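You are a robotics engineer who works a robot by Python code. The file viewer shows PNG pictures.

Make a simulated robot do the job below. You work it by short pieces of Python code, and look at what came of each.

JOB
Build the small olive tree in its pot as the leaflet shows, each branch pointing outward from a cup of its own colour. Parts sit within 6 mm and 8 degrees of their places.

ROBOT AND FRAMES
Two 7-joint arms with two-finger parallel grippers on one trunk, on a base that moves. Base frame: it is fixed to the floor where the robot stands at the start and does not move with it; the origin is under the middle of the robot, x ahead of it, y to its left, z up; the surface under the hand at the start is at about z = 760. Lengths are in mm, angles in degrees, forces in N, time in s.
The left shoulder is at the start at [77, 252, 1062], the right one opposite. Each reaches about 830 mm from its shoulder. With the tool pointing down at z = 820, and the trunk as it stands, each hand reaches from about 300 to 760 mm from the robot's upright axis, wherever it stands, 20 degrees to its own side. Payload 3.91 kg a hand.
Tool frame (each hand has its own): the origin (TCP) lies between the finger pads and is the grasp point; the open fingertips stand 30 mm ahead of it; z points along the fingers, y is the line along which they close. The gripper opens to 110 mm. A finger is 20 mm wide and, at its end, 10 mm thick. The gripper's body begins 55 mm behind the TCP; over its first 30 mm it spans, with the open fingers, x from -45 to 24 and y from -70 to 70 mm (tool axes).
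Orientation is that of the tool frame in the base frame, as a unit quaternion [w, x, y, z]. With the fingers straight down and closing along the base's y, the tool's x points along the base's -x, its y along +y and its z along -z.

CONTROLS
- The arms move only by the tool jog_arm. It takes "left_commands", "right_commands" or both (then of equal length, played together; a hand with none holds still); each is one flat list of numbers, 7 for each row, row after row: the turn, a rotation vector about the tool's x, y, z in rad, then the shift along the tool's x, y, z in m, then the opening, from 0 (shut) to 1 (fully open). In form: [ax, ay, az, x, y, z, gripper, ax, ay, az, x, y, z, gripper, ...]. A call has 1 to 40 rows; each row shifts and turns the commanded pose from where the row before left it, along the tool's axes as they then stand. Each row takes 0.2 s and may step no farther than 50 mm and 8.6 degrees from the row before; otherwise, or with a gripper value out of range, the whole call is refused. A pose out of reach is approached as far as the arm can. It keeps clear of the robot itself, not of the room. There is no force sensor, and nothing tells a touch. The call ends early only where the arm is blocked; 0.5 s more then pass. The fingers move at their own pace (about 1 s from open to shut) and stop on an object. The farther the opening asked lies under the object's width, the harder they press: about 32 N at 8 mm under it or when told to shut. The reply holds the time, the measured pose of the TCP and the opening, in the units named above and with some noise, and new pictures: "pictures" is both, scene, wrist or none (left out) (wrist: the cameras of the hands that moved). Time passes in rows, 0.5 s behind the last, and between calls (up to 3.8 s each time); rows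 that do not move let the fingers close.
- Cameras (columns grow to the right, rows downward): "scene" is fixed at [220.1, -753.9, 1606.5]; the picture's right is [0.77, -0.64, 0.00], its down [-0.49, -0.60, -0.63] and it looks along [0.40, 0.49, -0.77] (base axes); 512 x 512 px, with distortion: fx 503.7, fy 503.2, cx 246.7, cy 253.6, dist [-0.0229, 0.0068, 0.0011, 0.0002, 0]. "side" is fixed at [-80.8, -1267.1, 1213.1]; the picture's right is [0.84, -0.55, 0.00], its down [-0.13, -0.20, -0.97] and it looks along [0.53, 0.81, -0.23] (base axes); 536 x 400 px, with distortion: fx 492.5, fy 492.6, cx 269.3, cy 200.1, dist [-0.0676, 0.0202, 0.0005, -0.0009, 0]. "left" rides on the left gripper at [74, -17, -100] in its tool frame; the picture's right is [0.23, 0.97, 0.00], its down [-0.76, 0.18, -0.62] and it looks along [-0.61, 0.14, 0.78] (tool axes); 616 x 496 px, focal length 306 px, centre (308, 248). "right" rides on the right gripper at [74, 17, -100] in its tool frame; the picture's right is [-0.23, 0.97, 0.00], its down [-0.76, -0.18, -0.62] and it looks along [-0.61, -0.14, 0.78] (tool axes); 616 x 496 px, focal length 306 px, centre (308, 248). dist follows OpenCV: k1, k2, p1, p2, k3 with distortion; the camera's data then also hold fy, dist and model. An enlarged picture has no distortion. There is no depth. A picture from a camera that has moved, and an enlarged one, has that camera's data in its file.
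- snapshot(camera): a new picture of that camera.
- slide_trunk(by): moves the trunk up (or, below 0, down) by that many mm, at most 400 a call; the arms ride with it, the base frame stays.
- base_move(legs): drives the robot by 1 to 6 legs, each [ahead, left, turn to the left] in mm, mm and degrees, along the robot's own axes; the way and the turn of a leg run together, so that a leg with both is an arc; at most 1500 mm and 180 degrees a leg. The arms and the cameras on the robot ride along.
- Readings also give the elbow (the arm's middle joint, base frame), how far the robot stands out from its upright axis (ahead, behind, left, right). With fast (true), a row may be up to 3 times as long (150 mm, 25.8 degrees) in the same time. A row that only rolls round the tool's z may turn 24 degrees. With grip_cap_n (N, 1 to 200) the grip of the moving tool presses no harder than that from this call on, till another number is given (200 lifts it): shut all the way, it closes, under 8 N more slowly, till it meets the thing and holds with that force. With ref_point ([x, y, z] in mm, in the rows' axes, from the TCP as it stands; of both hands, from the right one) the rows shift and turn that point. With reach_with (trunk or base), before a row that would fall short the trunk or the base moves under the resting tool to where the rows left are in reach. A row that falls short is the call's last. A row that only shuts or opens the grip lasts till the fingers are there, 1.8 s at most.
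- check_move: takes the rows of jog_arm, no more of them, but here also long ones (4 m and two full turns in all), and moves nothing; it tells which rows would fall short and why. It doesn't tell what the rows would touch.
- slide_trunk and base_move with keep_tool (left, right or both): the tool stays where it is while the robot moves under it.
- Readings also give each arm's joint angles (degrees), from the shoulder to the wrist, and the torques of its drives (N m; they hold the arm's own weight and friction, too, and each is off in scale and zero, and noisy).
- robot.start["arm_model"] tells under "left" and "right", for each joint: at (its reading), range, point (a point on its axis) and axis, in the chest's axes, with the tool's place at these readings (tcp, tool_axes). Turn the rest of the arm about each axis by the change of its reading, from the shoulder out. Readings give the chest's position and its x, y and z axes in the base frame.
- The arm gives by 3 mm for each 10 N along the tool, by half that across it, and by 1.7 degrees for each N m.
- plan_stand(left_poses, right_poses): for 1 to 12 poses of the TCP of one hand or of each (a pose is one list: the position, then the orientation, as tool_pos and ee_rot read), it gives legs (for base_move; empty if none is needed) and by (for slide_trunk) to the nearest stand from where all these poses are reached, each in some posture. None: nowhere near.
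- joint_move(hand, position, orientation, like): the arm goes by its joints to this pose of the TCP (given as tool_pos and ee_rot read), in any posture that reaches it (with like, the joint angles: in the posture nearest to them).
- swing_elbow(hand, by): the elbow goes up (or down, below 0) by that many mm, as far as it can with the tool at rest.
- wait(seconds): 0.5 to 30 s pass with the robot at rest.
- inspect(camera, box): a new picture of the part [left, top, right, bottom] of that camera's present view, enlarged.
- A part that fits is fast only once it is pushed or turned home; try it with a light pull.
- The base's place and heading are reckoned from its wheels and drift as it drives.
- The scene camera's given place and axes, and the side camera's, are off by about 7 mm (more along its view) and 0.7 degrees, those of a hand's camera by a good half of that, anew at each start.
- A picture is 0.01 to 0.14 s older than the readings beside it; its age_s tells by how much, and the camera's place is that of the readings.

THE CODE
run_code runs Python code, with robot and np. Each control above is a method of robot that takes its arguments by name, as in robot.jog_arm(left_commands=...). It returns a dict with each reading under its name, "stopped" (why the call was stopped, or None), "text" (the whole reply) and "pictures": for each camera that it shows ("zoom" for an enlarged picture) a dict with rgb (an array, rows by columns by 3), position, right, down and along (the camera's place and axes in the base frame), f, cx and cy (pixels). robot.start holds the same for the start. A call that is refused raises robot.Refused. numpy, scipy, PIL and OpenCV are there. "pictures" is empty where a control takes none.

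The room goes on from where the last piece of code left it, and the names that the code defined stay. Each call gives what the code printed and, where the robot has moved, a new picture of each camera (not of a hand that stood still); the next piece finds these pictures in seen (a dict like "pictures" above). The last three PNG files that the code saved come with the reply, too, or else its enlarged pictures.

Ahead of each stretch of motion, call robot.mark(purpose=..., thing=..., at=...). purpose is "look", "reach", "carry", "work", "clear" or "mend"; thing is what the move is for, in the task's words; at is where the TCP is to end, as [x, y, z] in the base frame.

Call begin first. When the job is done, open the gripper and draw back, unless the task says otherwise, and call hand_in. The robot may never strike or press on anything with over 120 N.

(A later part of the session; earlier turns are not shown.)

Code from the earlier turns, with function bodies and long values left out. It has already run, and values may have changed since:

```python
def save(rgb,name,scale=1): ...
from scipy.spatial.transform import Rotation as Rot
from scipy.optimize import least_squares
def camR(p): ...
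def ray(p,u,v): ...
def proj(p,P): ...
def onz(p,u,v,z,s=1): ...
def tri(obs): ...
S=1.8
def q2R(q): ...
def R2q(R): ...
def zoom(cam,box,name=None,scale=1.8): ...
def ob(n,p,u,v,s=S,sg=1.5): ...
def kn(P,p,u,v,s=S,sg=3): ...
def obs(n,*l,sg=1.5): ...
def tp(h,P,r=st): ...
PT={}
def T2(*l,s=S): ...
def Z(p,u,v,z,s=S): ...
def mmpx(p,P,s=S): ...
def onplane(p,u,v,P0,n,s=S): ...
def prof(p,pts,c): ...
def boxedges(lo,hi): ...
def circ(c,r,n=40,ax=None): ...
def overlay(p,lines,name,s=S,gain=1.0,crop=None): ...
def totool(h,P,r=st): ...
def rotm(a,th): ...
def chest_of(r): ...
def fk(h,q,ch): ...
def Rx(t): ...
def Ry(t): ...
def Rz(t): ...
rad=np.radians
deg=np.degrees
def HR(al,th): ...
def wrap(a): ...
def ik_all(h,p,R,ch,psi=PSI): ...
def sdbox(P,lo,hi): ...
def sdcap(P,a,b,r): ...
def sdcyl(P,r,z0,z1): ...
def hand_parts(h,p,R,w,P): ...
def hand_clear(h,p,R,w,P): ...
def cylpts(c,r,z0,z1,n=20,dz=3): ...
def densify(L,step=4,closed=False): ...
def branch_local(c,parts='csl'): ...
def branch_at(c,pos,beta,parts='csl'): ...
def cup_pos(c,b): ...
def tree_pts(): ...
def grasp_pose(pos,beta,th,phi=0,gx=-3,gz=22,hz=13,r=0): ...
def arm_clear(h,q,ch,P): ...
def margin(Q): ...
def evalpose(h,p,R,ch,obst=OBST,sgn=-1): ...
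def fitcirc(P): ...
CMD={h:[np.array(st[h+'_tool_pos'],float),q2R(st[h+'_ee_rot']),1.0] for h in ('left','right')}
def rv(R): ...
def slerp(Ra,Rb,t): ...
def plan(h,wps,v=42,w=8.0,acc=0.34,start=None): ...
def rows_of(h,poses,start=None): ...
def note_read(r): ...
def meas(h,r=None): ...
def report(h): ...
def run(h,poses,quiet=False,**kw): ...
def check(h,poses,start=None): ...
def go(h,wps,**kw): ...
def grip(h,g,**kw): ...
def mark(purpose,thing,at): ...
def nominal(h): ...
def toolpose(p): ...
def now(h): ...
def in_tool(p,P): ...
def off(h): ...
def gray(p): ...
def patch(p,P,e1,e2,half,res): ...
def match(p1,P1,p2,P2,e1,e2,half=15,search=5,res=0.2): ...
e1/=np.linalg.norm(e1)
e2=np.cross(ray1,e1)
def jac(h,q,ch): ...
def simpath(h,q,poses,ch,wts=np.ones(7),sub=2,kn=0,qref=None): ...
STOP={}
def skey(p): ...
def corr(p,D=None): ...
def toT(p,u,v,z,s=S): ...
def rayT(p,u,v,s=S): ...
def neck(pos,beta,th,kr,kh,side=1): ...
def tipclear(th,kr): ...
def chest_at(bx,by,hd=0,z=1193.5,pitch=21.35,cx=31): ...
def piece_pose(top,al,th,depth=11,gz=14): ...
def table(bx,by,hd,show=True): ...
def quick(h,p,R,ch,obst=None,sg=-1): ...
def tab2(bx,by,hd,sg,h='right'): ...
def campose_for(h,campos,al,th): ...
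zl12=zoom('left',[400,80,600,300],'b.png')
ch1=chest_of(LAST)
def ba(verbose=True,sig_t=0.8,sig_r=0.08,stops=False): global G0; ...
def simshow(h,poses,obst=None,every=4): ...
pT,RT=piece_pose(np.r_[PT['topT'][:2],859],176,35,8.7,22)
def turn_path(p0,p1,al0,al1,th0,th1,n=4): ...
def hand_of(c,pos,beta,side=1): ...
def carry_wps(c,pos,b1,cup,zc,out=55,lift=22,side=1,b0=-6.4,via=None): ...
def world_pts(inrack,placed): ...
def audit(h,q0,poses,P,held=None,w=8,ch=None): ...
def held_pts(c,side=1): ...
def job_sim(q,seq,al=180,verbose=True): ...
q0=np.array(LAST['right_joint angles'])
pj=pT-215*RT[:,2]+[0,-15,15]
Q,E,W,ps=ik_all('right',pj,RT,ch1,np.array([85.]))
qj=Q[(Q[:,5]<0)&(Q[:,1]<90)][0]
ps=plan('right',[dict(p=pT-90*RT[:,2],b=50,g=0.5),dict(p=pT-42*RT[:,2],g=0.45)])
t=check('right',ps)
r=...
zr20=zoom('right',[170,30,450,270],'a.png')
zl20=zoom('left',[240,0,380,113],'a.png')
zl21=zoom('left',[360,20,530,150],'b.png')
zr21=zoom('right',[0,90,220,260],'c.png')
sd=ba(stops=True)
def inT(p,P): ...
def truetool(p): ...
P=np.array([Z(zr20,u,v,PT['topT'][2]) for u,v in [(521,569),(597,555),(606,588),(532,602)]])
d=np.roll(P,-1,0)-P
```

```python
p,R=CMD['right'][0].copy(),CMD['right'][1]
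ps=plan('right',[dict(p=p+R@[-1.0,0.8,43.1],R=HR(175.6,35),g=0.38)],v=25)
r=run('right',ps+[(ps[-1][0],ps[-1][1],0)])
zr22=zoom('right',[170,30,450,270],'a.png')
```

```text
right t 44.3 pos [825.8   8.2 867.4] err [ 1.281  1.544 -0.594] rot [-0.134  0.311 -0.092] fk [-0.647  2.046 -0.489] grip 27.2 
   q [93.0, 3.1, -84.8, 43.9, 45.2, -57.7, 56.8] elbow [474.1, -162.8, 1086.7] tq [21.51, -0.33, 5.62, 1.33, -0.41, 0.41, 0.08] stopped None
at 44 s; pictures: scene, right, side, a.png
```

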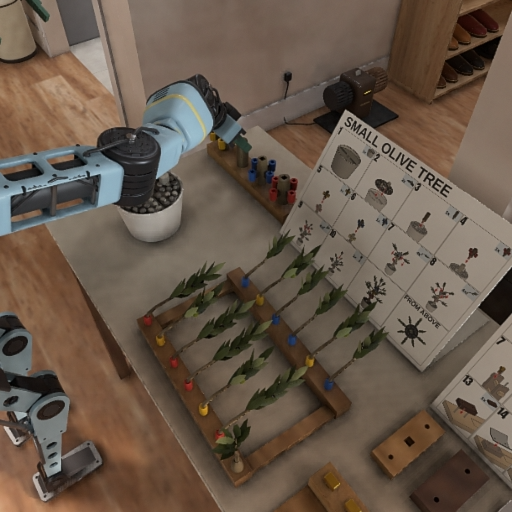

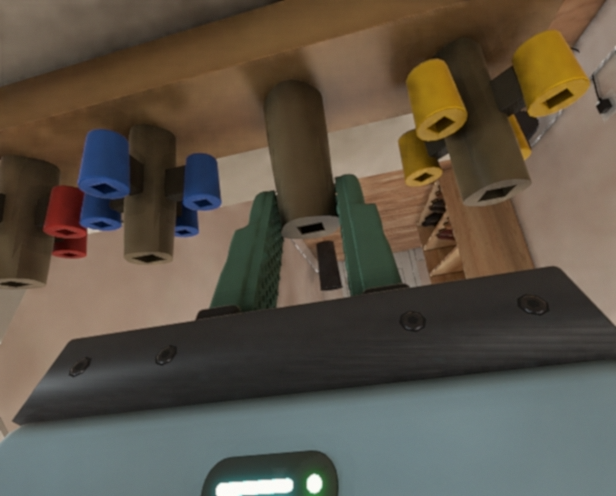

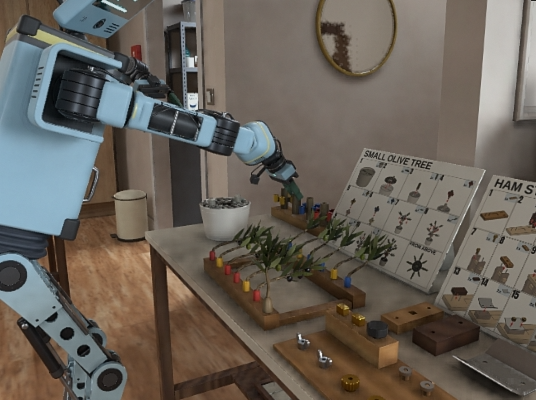

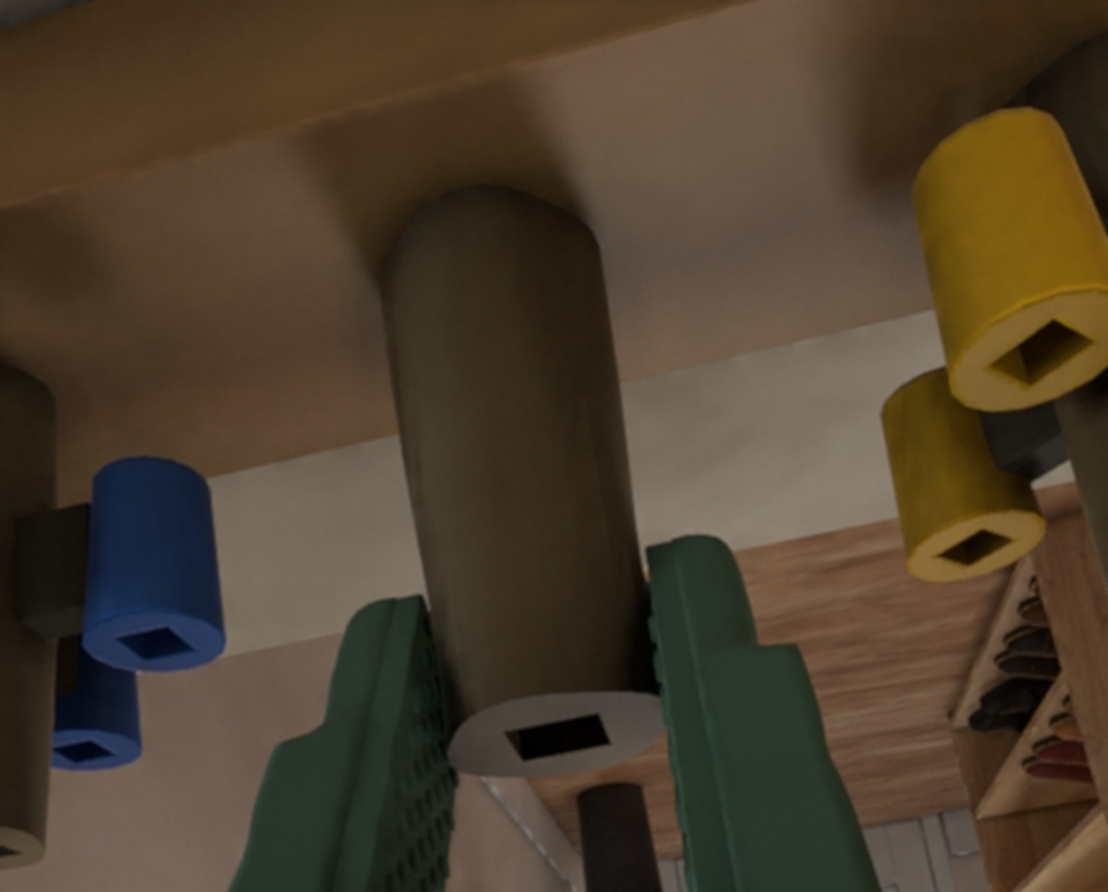

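```python
C0=PT['pot'].copy()
p,R=CMD['right'][0].copy(),CMD['right'][1]
topT_tool=np.array([-5.0,0,14.9])
RP=HR(180.2,35); seatT=C0+[0,0,70]-RP@topT_tool
mark('carry','plain trunk piece',seatT)
ps=plan('right',[dict(p=p+[0,0,32],b=0,v=22),dict(p=p+[0,0,110],b=55),dict(p=seatT+[0,0,105],R=RP,b=50),dict(p=seatT+[0,0,36])])
simshow('right',ps); t=check('right',ps)
if 'every row' in t: r=run('right',ps)
zr23=zoom('right',[190,0,410,178],'a.png'); zl23=zoom('left',[250,10,353,93],'b.png'); zd23=zoom('side',[180,155,270,225],'c.png')
```

```text
0 [ 93.   4. -85.  45.  45. -58.  57.] elbow [ 472. -165. 1089.] err [0. 0.] 
4 [101.  12. -82.  66.  48. -73.  61.] elbow [ 481. -213. 1134.] err [0. 0.] 
8 [101.  26. -81. 108.  48. -92.  80.] elbow [ 462. -291. 1139.] err [0. 0.] 
12 [ 96.  28. -86. 124.  42. -97.  91.] elbow [ 450. -305. 1109.] err [0. 0.] 
13 [ 95.  29. -87. 124.  41. -96.  92.] elbow [ 449. -305. 1106.] err [0. 0.] 
every row is in reach
right t 47.6 pos [561.5   3.9 964.9] err [ 0.618 -0.02  -0.201] rot [0.04  0.196 0.053] fk [ 0.459 -0.768  0.69 ] grip 27.2 
   q [97.6, 28.4, -88.7, 124.3, 42.1, -95.2, 93.0] elbow [453.3, -303.0, 1116.5] tq [16.09, 0.55, 8.4, 1.57, -0.49, 0.1, 0.07] stopped None
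at 48 s; pictures: scene, right, side, a.png, b.png, c.png
```

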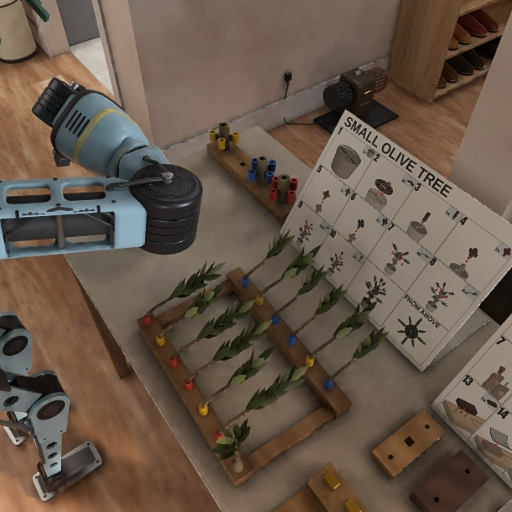

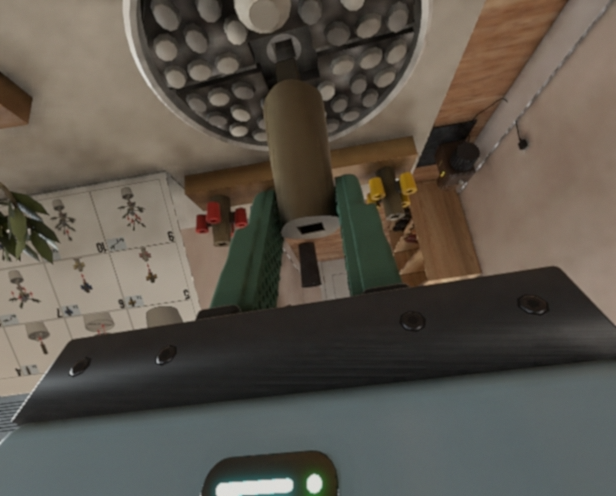

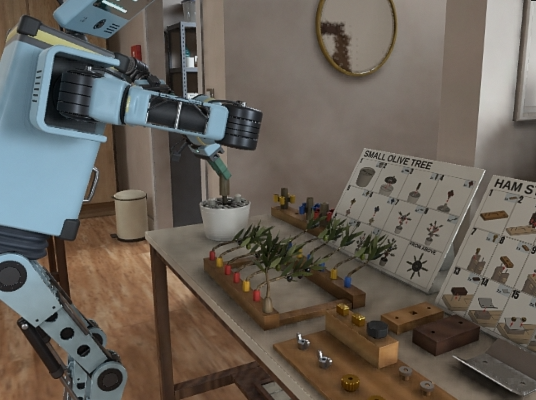

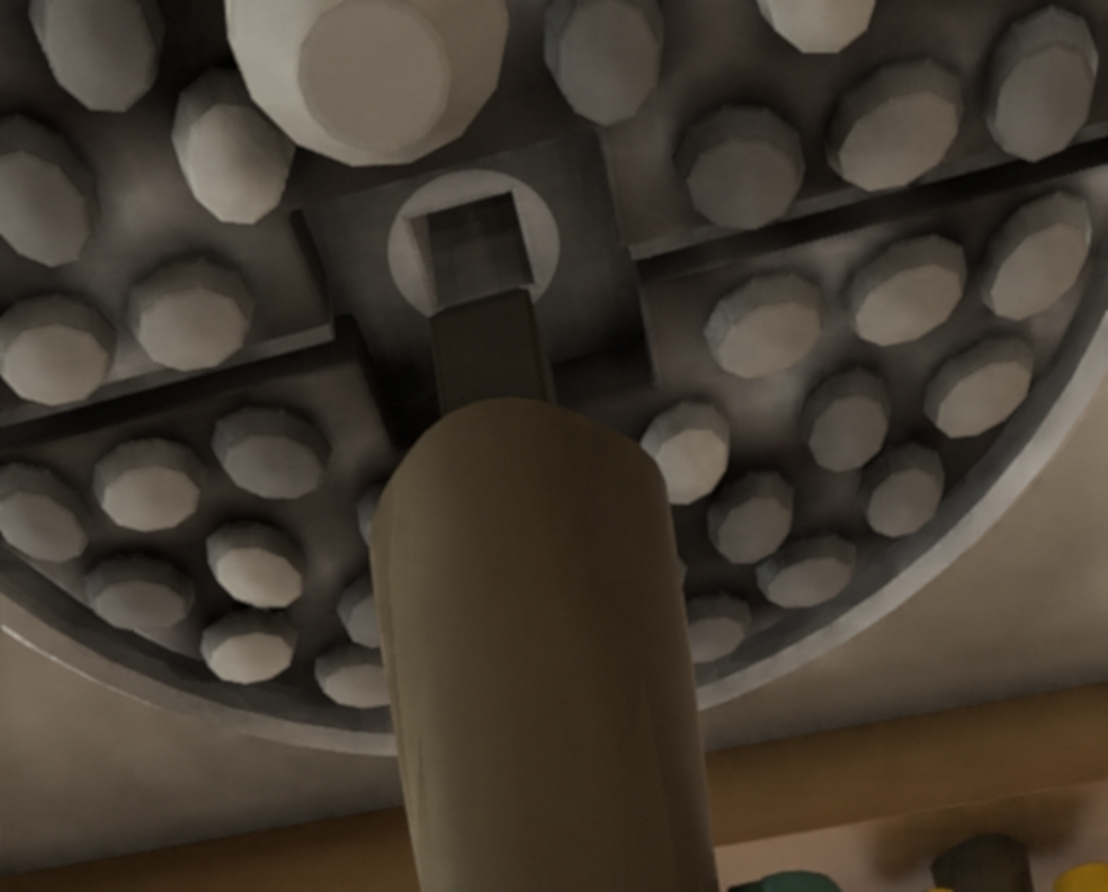

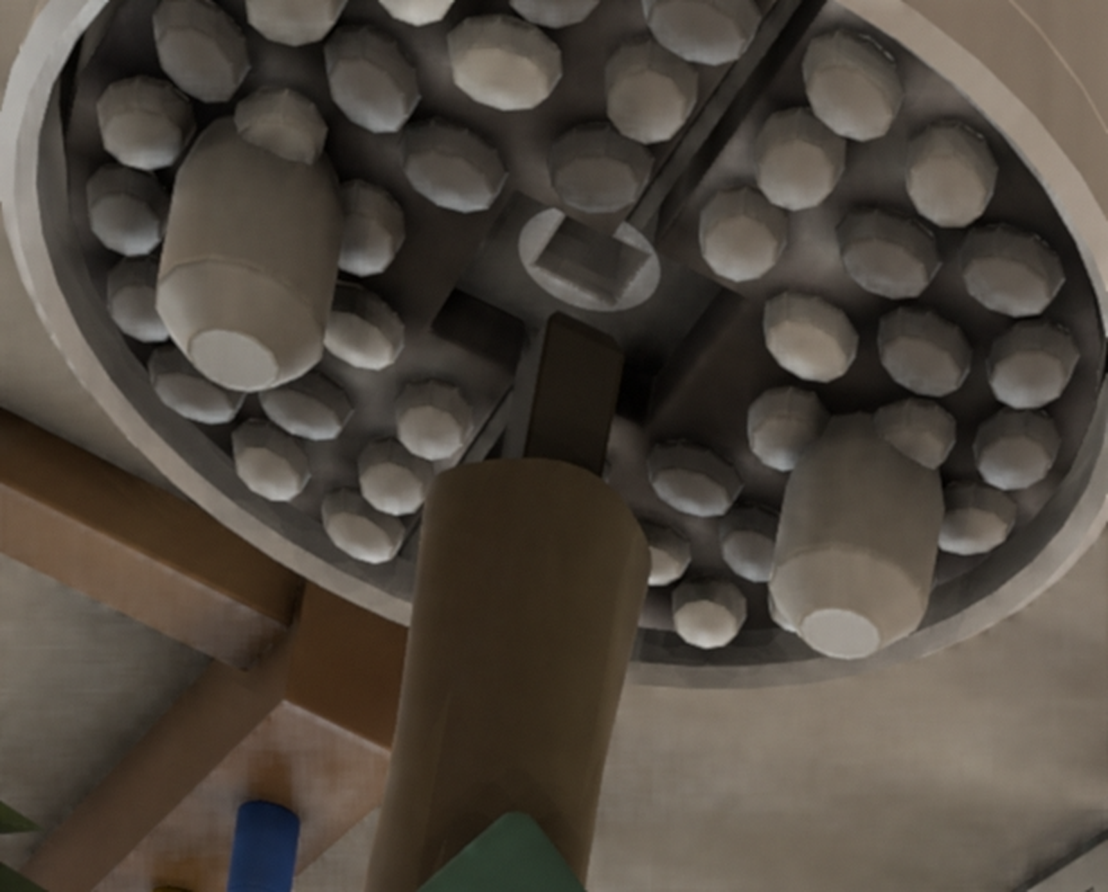

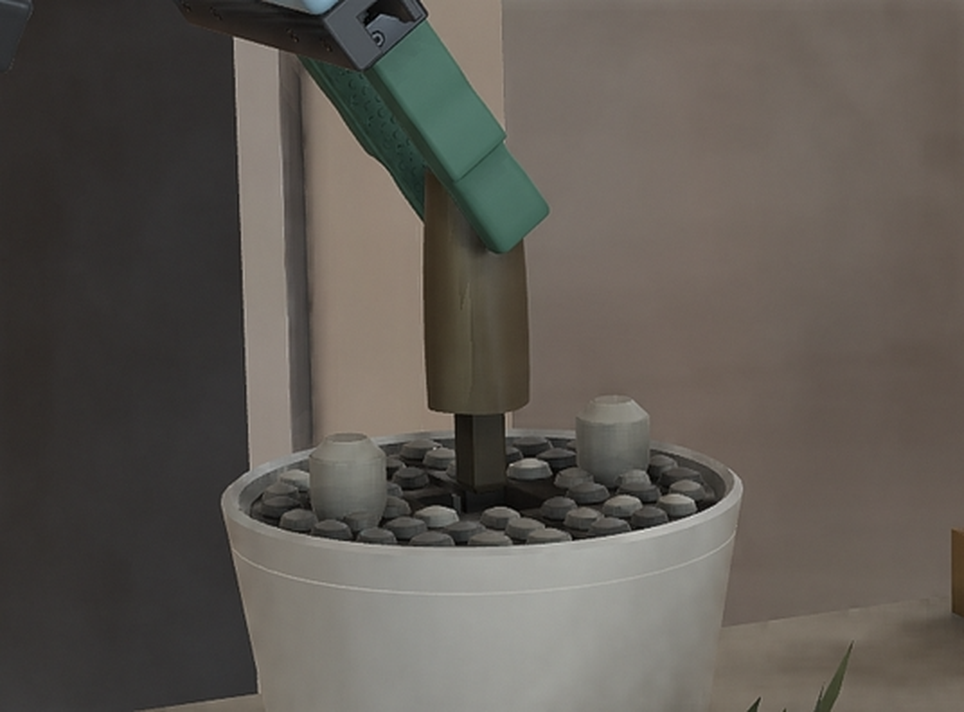

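```python
obs('pot',(zr23,473,247),(zl23,590,260),sg=1.5); obs('kNear',(zr23,374,73),(zl23,233,357),(zd23,347,438),sg=2); obs('kFar',(zl23,840,633),(zd23,612,401),sg=2)
sd=ba(verbose=False); C0=PT['pot'].copy(); print(C0,'true-cmd',truetool(zr23)[0]-CMD['right'][0])
def hline(p,u,v,s=S):
    o,d=ray(corr(p),u/s,v/s); n=np.array([-d[1],d[0]]); n/=np.linalg.norm(n); return n,n@o[:2]
def fitpeg(ob_,c0,a0,yaw0,fix=True):
    L=[(hline(p,u,v),np.array(k)) for p,u,v,k in ob_]
    def f(x): 
        R2=Rz(rad(x[3]))[:2,:2]; return [n@(x[:2]+R2@k*x[2])-c for (n,c),k in L]+[(x[3]-yaw0)*0.02,(x[2]-a0)*0.1]
    s=least_squares(f,[c0[0],c0[1],a0,yaw0]); print('offset',(s.x[:2]-c0[:2]).round(2),'size',(2*s.x[2]).round(2),'yaw',s.x[3].round(1),'res',s.fun.round(2)); return s.x
x=fitpeg([(zr23,433,325,(-1,-1)),(zr23,441,410,(-1,-1)),(zr23,554,400,(1,1)),(zl23,524,455,(-1,1)),(zl23,549,320,(-1,1)),(zl23,603,470,(1,1)),(zl23,623,358,(1,1)),(zl23,502,455,(-1,-1)),(zd23,456,470,(-1,1)),(zd23,473,470,(-1,-1)),(zd23,506,470,(1,-1))],C0,5,0)
def zat(p,u,v,xy,s=S):
    o,d=ray(corr(p),u/s,v/s); t=(np.array(xy)-o[:2])@d[:2]/(d[:2]@d[:2]); return (o+t*d)[2]
print('tip z',zat(zl23,551,313,x[:2]+[-5,5])-C0[2],zat(zr23,480,301,x[:2]+[-5,0])-C0[2],zat(zd23,473,488,x[:2]+[-5,-5])-C0[2],'body bottom',zat(zd23,478,415,x[:2]+[-7,-13])-C0[2])
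print('body centre in side',[hline(zd23,u,v)[0]@C0[:2]-hline(zd23,u,v)[1] for u,v in ((479,405),(475.5,290))])
```

```text
[573.605   3.651 849.693] true-cmd [0.213 0.694 0.936]
offset [-0.06  0.49] size 10.7 yaw 0.4 res [-0.28  0.01  0.03  0.08  0.03  0.01  0.06  0.15  0.04  0.08  0.19  0.01  0.04]
tip z 12.6349126975432 13.526515883633124 13.555651572223724 body bottom 37.17726645270932
body centre in side [np.float64(-0.17709817336083233), np.float64(-0.21110497769569747)]
at 48 s; pictures: none, as the robot has not moved
```

```python
p=CMD['right'][0].copy()
r=go('right',[dict(p=p+[0.05,-0.45,-8],b=1),dict(p=p+[0.05,-0.45,-16.7])],v=8)
zr24=zoom('right',[190,0,410,178],'a.png'); zl24=zoom('left',[250,10,353,93],'b.png')
```

```text
right t 48.8 pos [561.7   3.6 950.5] err [0.768 0.13  2.099] rot [ 0.15  -0.022  0.087] fk [ 0.025 -0.675  2.155] grip 27.2 
   q [95.9, 28.6, -89.8, 123.8, 39.8, -94.0, 93.1] elbow [448.9, -306.2, 1106.7] tq [14.98, 0.11, 7.74, 0.99, -0.57, 0.07, 0.02] stopped None
at 49 s; pictures: scene, right, side, a.png, b.png
```

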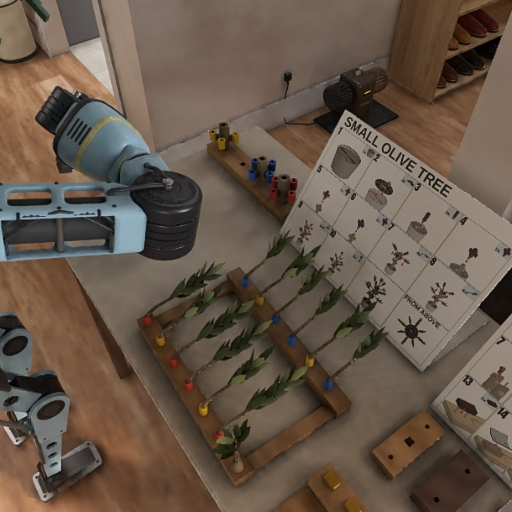

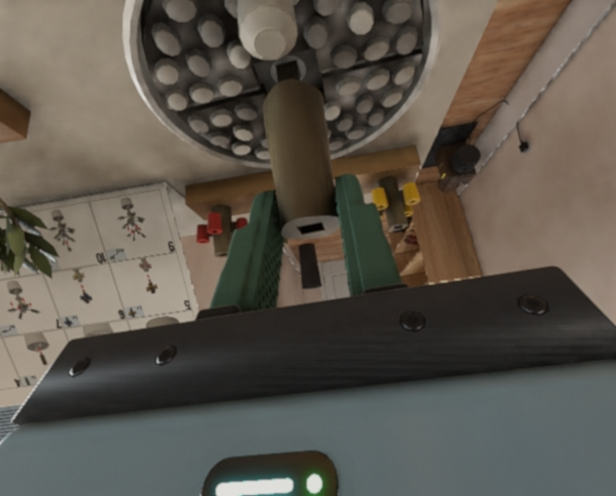

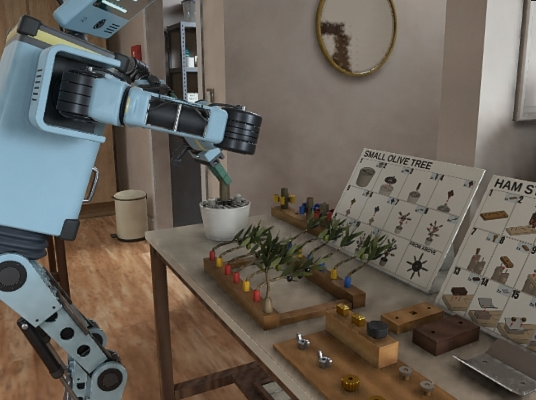

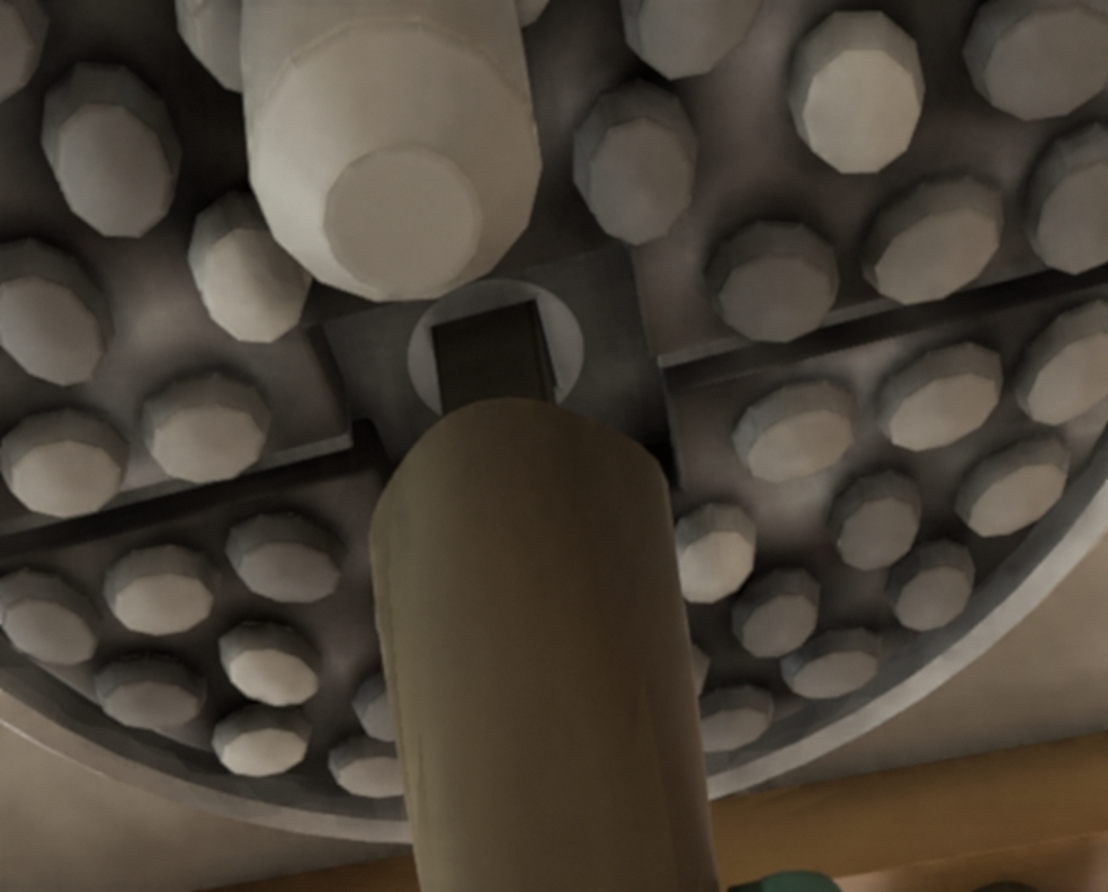

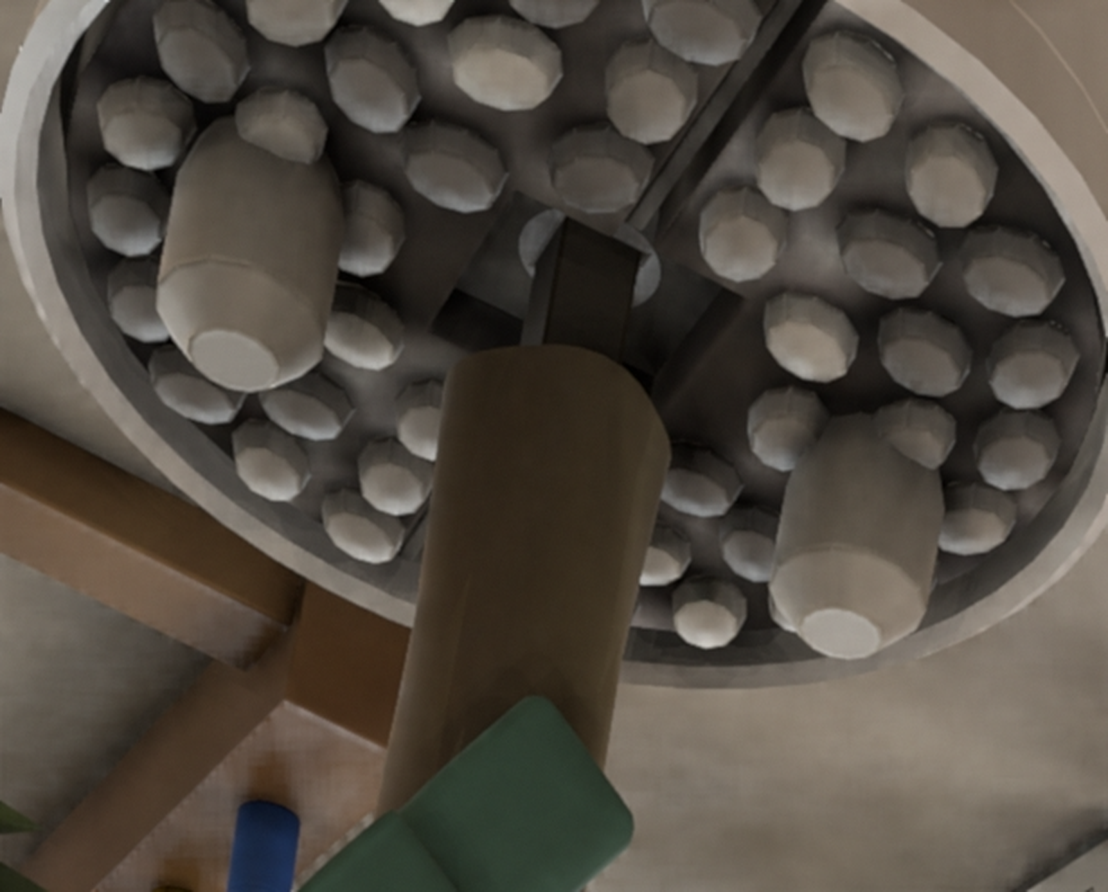

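```python
xy=C0[:2]+[0,13.6]
print('descent',zat(zl23,519,812,xy)-zat(zl24,538,697,xy),'body',zat(zl23,530,458,xy)-zat(zl24,548,344,xy))
x=fitpeg([(zr24,433,330,(-1,-1)),(zr24,441,410,(-1,-1)),(zr24,554,400,(1,1)),(zl24,545,340,(-1,1)),(zl24,565,228,(-1,1)),(zl24,623,352,(1,1)),(zl24,639,260,(1,1)),(zl24,522,342,(-1,-1))],C0,5.3,0)
overlay(zr24,[],'a.png',s=5,gain=2.5,crop=(1050,720,1700,1250)); overlay(zl24,[],'b.png',s=5,gain=2.5,crop=(1350,500,2000,1050))
```

```text
descent 14.43844965916901 body 14.208154760302932
offset [-1.07  0.64] size 10.62 yaw -0.2 res [-0.09  0.13 -0.03 -0.06 -0.   -0.03  0.07  0.02 -0.    0.  ]
at 49 s; pictures: a.png, b.png
```

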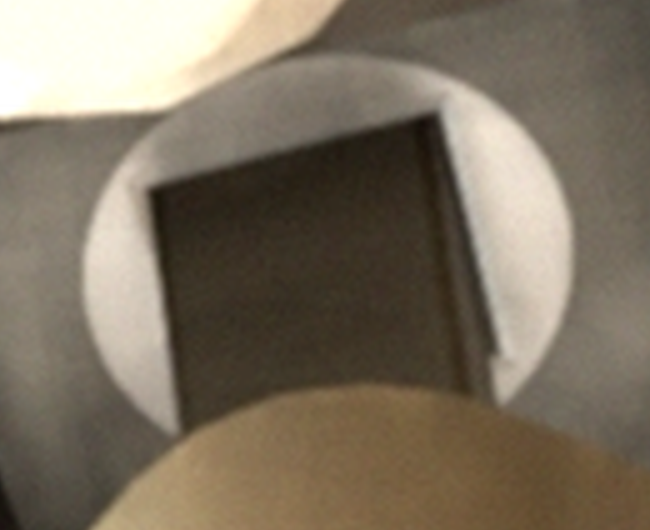

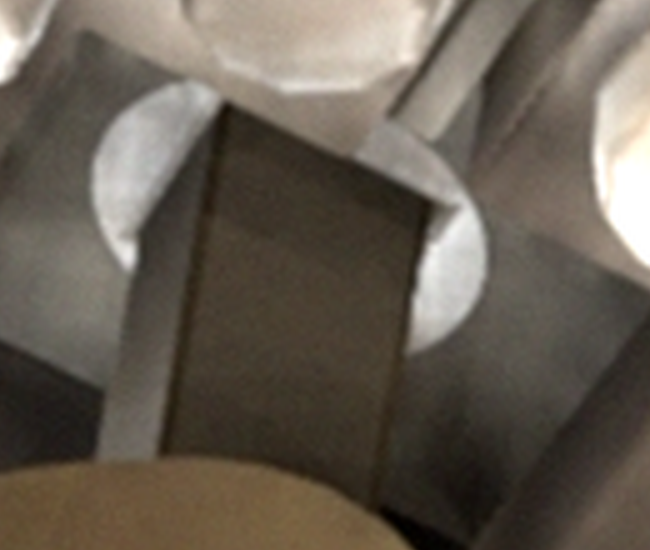

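```python
p=CMD['right'][0].copy(); R=CMD['right'][1]
r=run('right',[(p+[0.6,0,0.3],R,0),(p+[1.1,0,0],R,0),(p+[1.1,0,-1],R,0),(p+[1.1,0,-3],R,0)])
zr25=zoom('right',[190,0,410,178]); zl25=zoom('left',[250,10,353,93],'b.png')
```

```text
right t 49.9 pos [561.1   3.5 946.5] err [-0.932  0.03   1.099] rot [0.04  0.34  0.053] fk [-0.173 -1.325  1.146] grip 27.2 
   q [95.5, 28.7, -89.9, 123.3, 39.7, -93.5, 92.9] elbow [452.0, -307.4, 1107.6] tq [15.65, -0.05, 8.24, 0.77, -1.03, -0.07, 0.06] stopped None
at 50 s; pictures: scene, right, side, b.png
```

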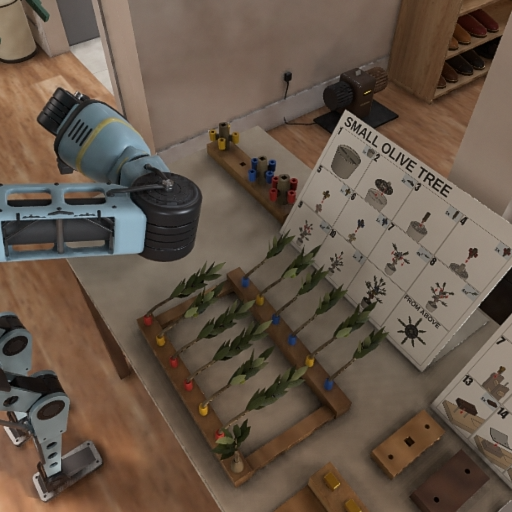

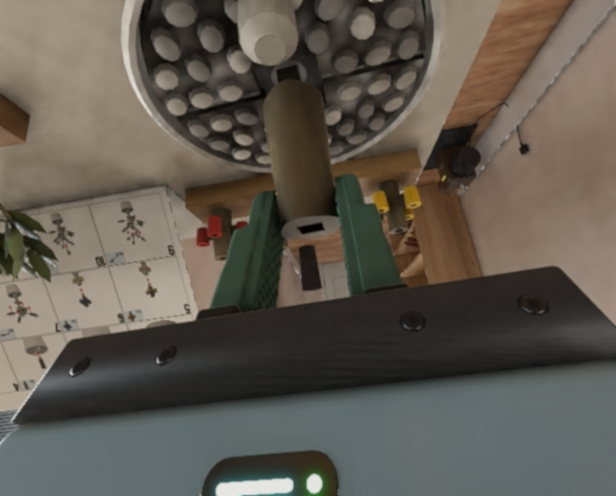

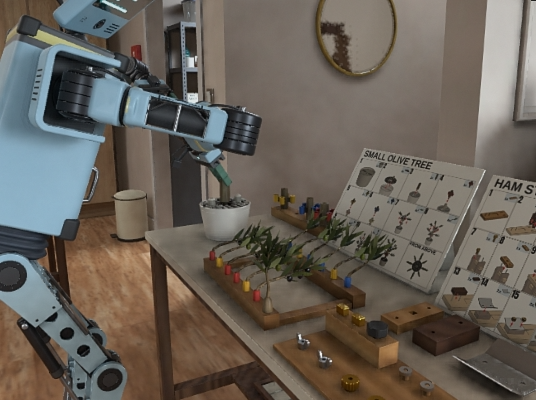

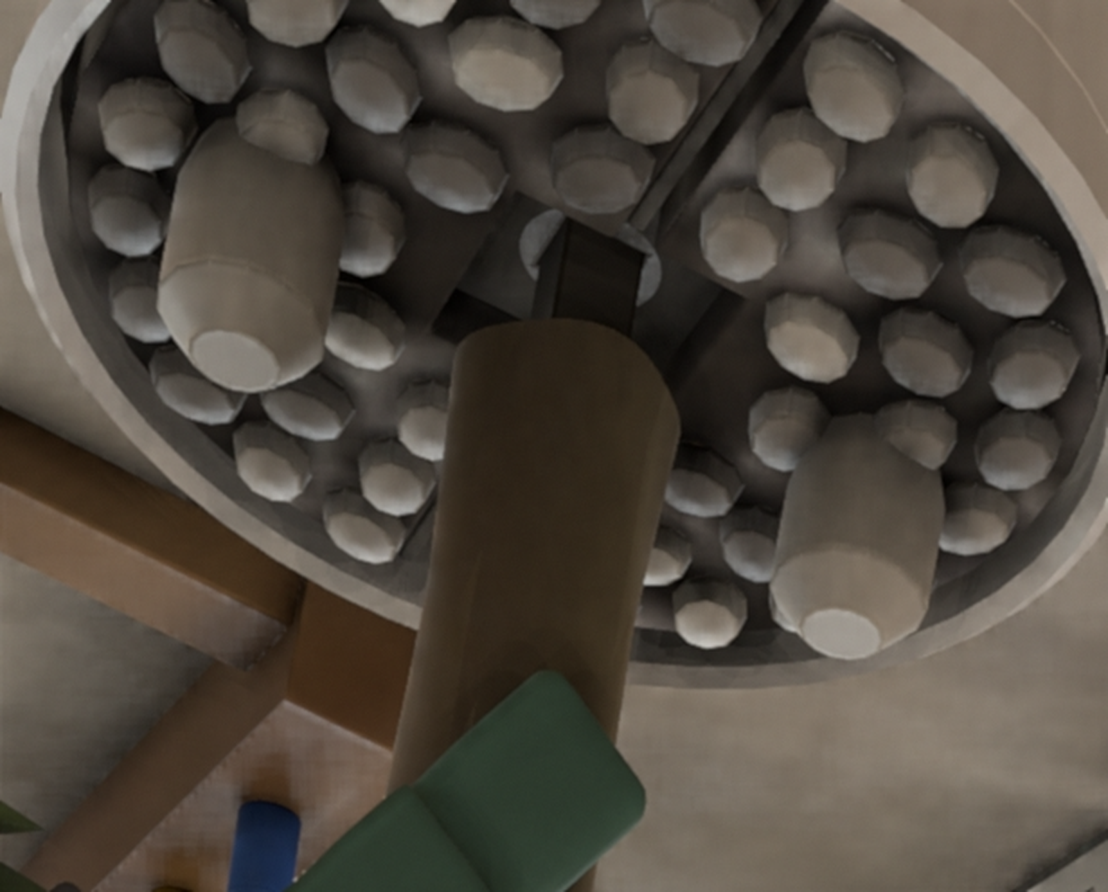

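```python
p=CMD['right'][0].copy()
r=go('right',[dict(p=p+[0.3,0,-21.5])],v=7)
zl26=zoom('left',[250,10,353,93],'a.png'); zd26=zoom('side',[180,155,270,225],'b.png'); zr26=zoom('right',[170,30,450,270],'c.png')
```

```text
right t 51.5 pos [561.6   4.4 928.3] err [-0.732  0.93   4.399] rot [-0.035  0.087 -0.091] fk [-1.628  1.062  4.661] grip 27.2 
   q [94.1, 28.4, -92.1, 122.2, 36.8, -92.0, 93.8] elbow [445.7, -303.9, 1094.6] tq [11.76, 0.4, 5.29, 0.82, -0.06, 0.42, 0.11] stopped None
at 52 s; pictures: scene, right, side, a.png, b.png, c.png
```

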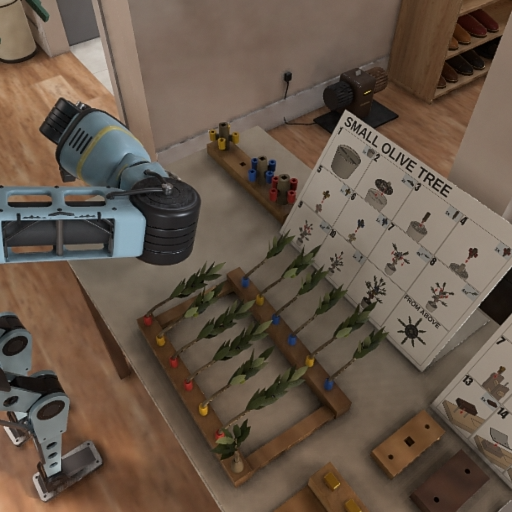

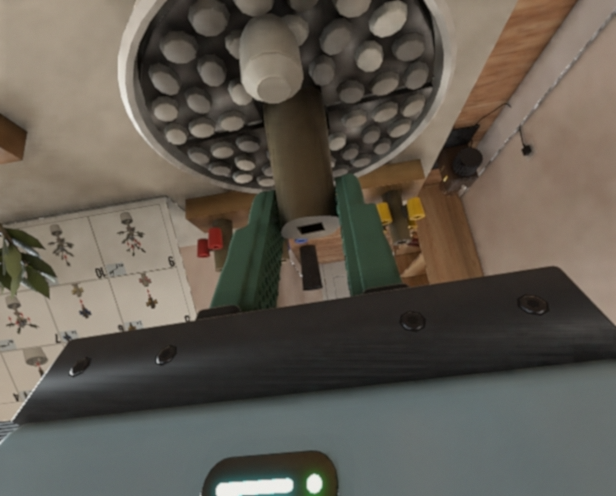

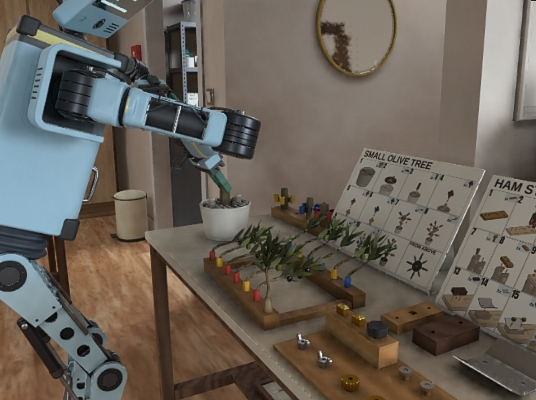

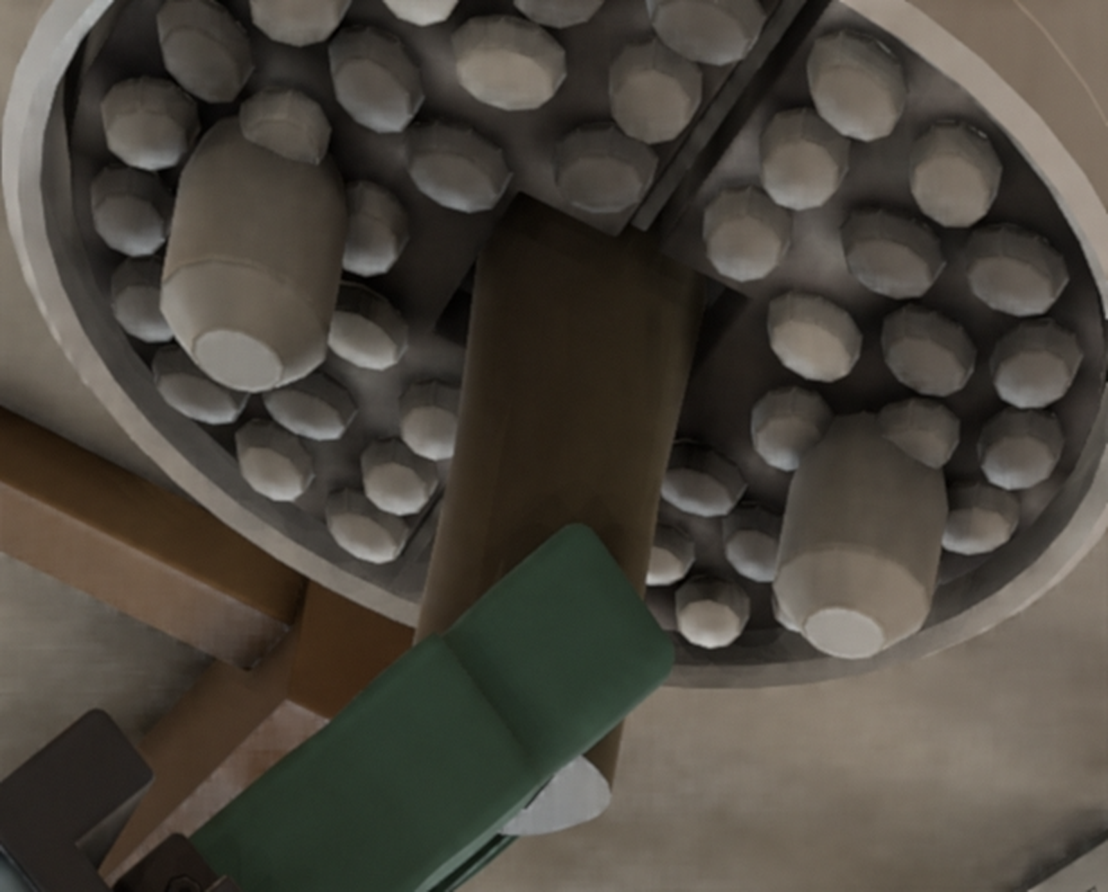

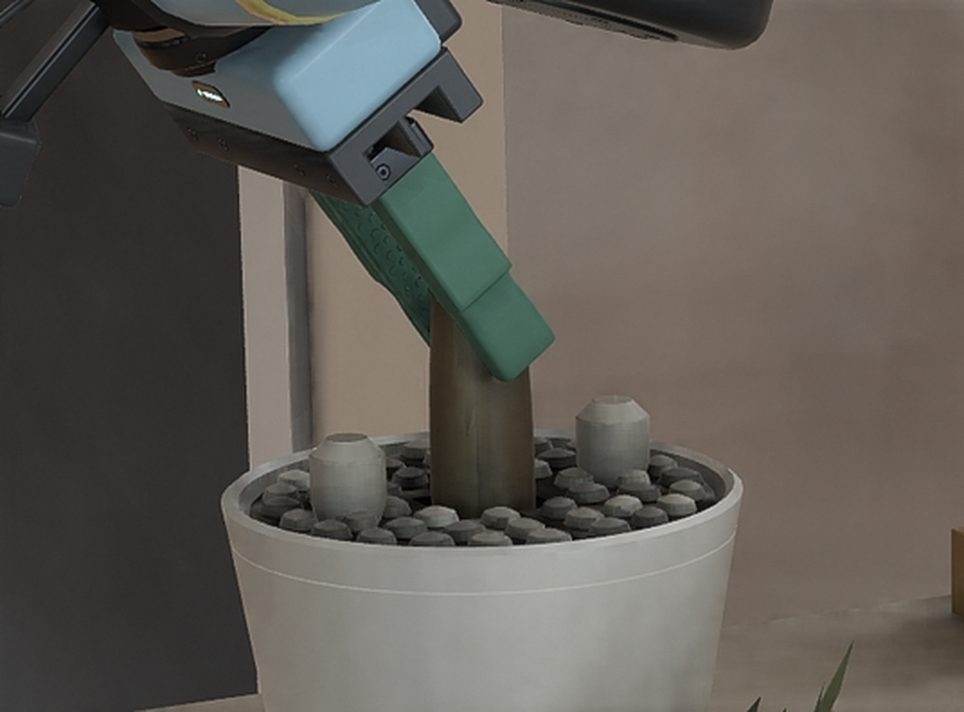

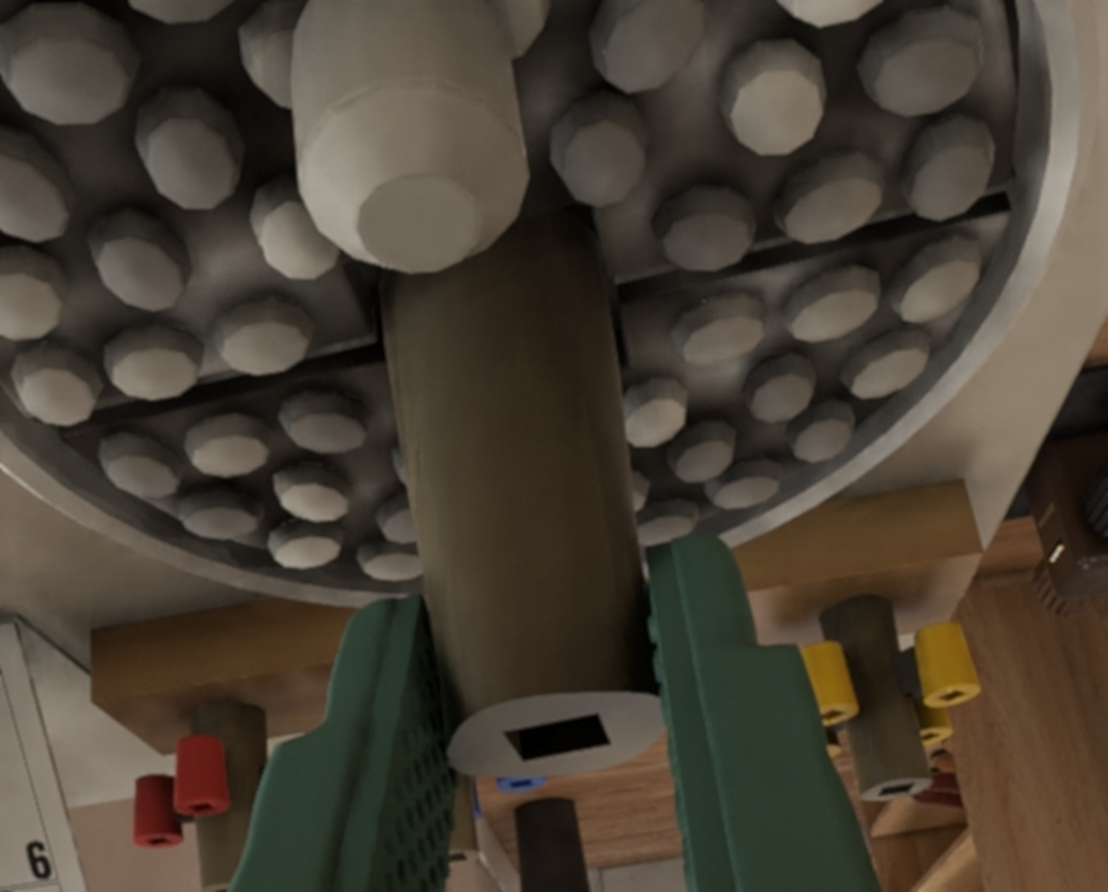

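```python
xy=C0[:2]+[0,-23]
print('descent',zat(zd23,503,252,xy)-zat(zd26,510,380,xy))
p=CMD['right'][0].copy(); R=CMD['right'][1]
mark('work','plain trunk piece',p+[0,0,6.5])
r=run('right',[(p+[-0.3,0,3.5],R,0),(p+[-0.5,0,6.5],R,0)])
zd27=zoom('side',[180,155,270,225],'b.png')
P1=C0+[-10,-25,95]
print(match(zd26,P1,zd27,P1,e1,e2,half=12), match(zd26,C0+[-43,0,20],zd27,C0+[-43,0,20],e1,e2,half=15))
```

```text
descent 37.50916992155089
right t 52.4 pos [561.1   2.  930.3] err [-0.732 -1.47  -0.101] rot [-0.069 -0.023  0.018] fk [-1.343  0.772  0.896] grip 27.2 
   q [94.3, 28.5, -91.7, 122.5, 37.3, -92.3, 93.5] elbow [446.7, -302.8, 1098.8] tq [15.85, 0.63, 8.31, 1.66, -0.57, 0.04, 0.06] stopped None
(array([ 0.152, -2.933]), 0.9942458271980286) (array([ 0.003, -0.002]), 0.9991043210029602)
at 52 s; pictures: scene, side, b.png
```

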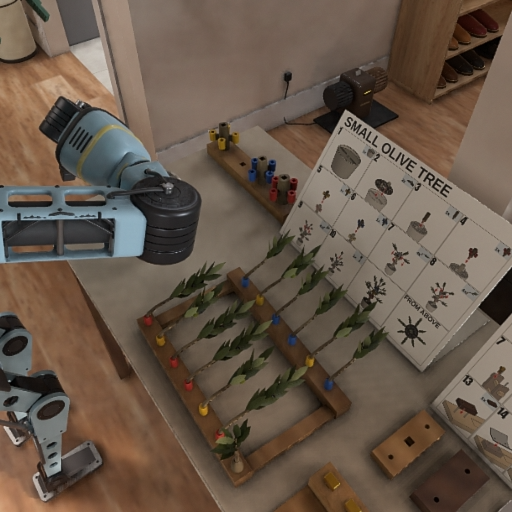

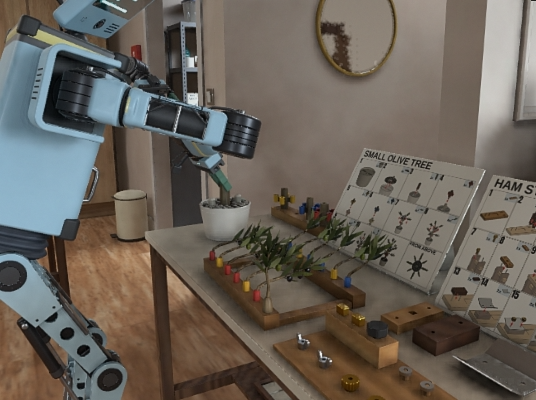

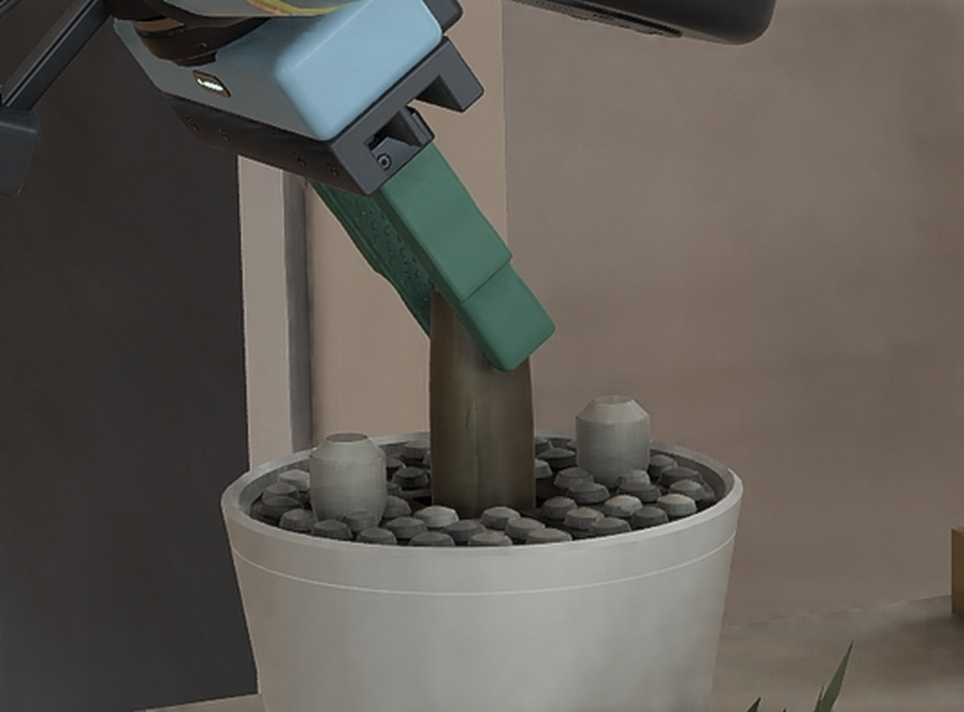

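```python
seat=CMD['right'][0]+[0,0,-2.9]; R=CMD['right'][1]
r=run('right',[(seat,R,0),(seat+[0.8,0,-3],R,0),(seat+[1.6,0,-6],R,0),(seat+[2.1,0,-8],R,0)])
zd28=zoom('side',[180,155,270,225],'b.png')
print('hand',match(zd26,P1,zd28,P1,e1,e2,half=12),'piece',match(zd26,C0+[0,-14,30],zd28,C0+[0,-14,30],e1,e2,half=10),'pot', match(zd26,C0+[-43,0,20],zd28,C0+[-43,0,20],e1,e2,half=15))
zr28=zoom('right',[170,30,450,270],'c.png')
```

```text
right t 53.3 pos [561.3   4.2 928. ] err [-2.632  0.73   8.499] rot [ 0.15  -0.166  0.088] fk [-2.244  0.625  7.707] grip 27.2 
   q [93.7, 28.6, -91.8, 122.1, 36.6, -91.7, 93.4] elbow [447.1, -303.8, 1090.3] tq [9.37, 0.4, 2.92, -0.98, 0.28, 0.58, 0.14] stopped None
hand (array([ 0.039, -0.467]), 0.9897217750549316) piece (array([0.214, 0.019]), 0.9677771329879761) pot (array([ 0.008, -0.   ]), 0.9910319447517395)
at 53 s; pictures: scene, right, side, b.png, c.png
```

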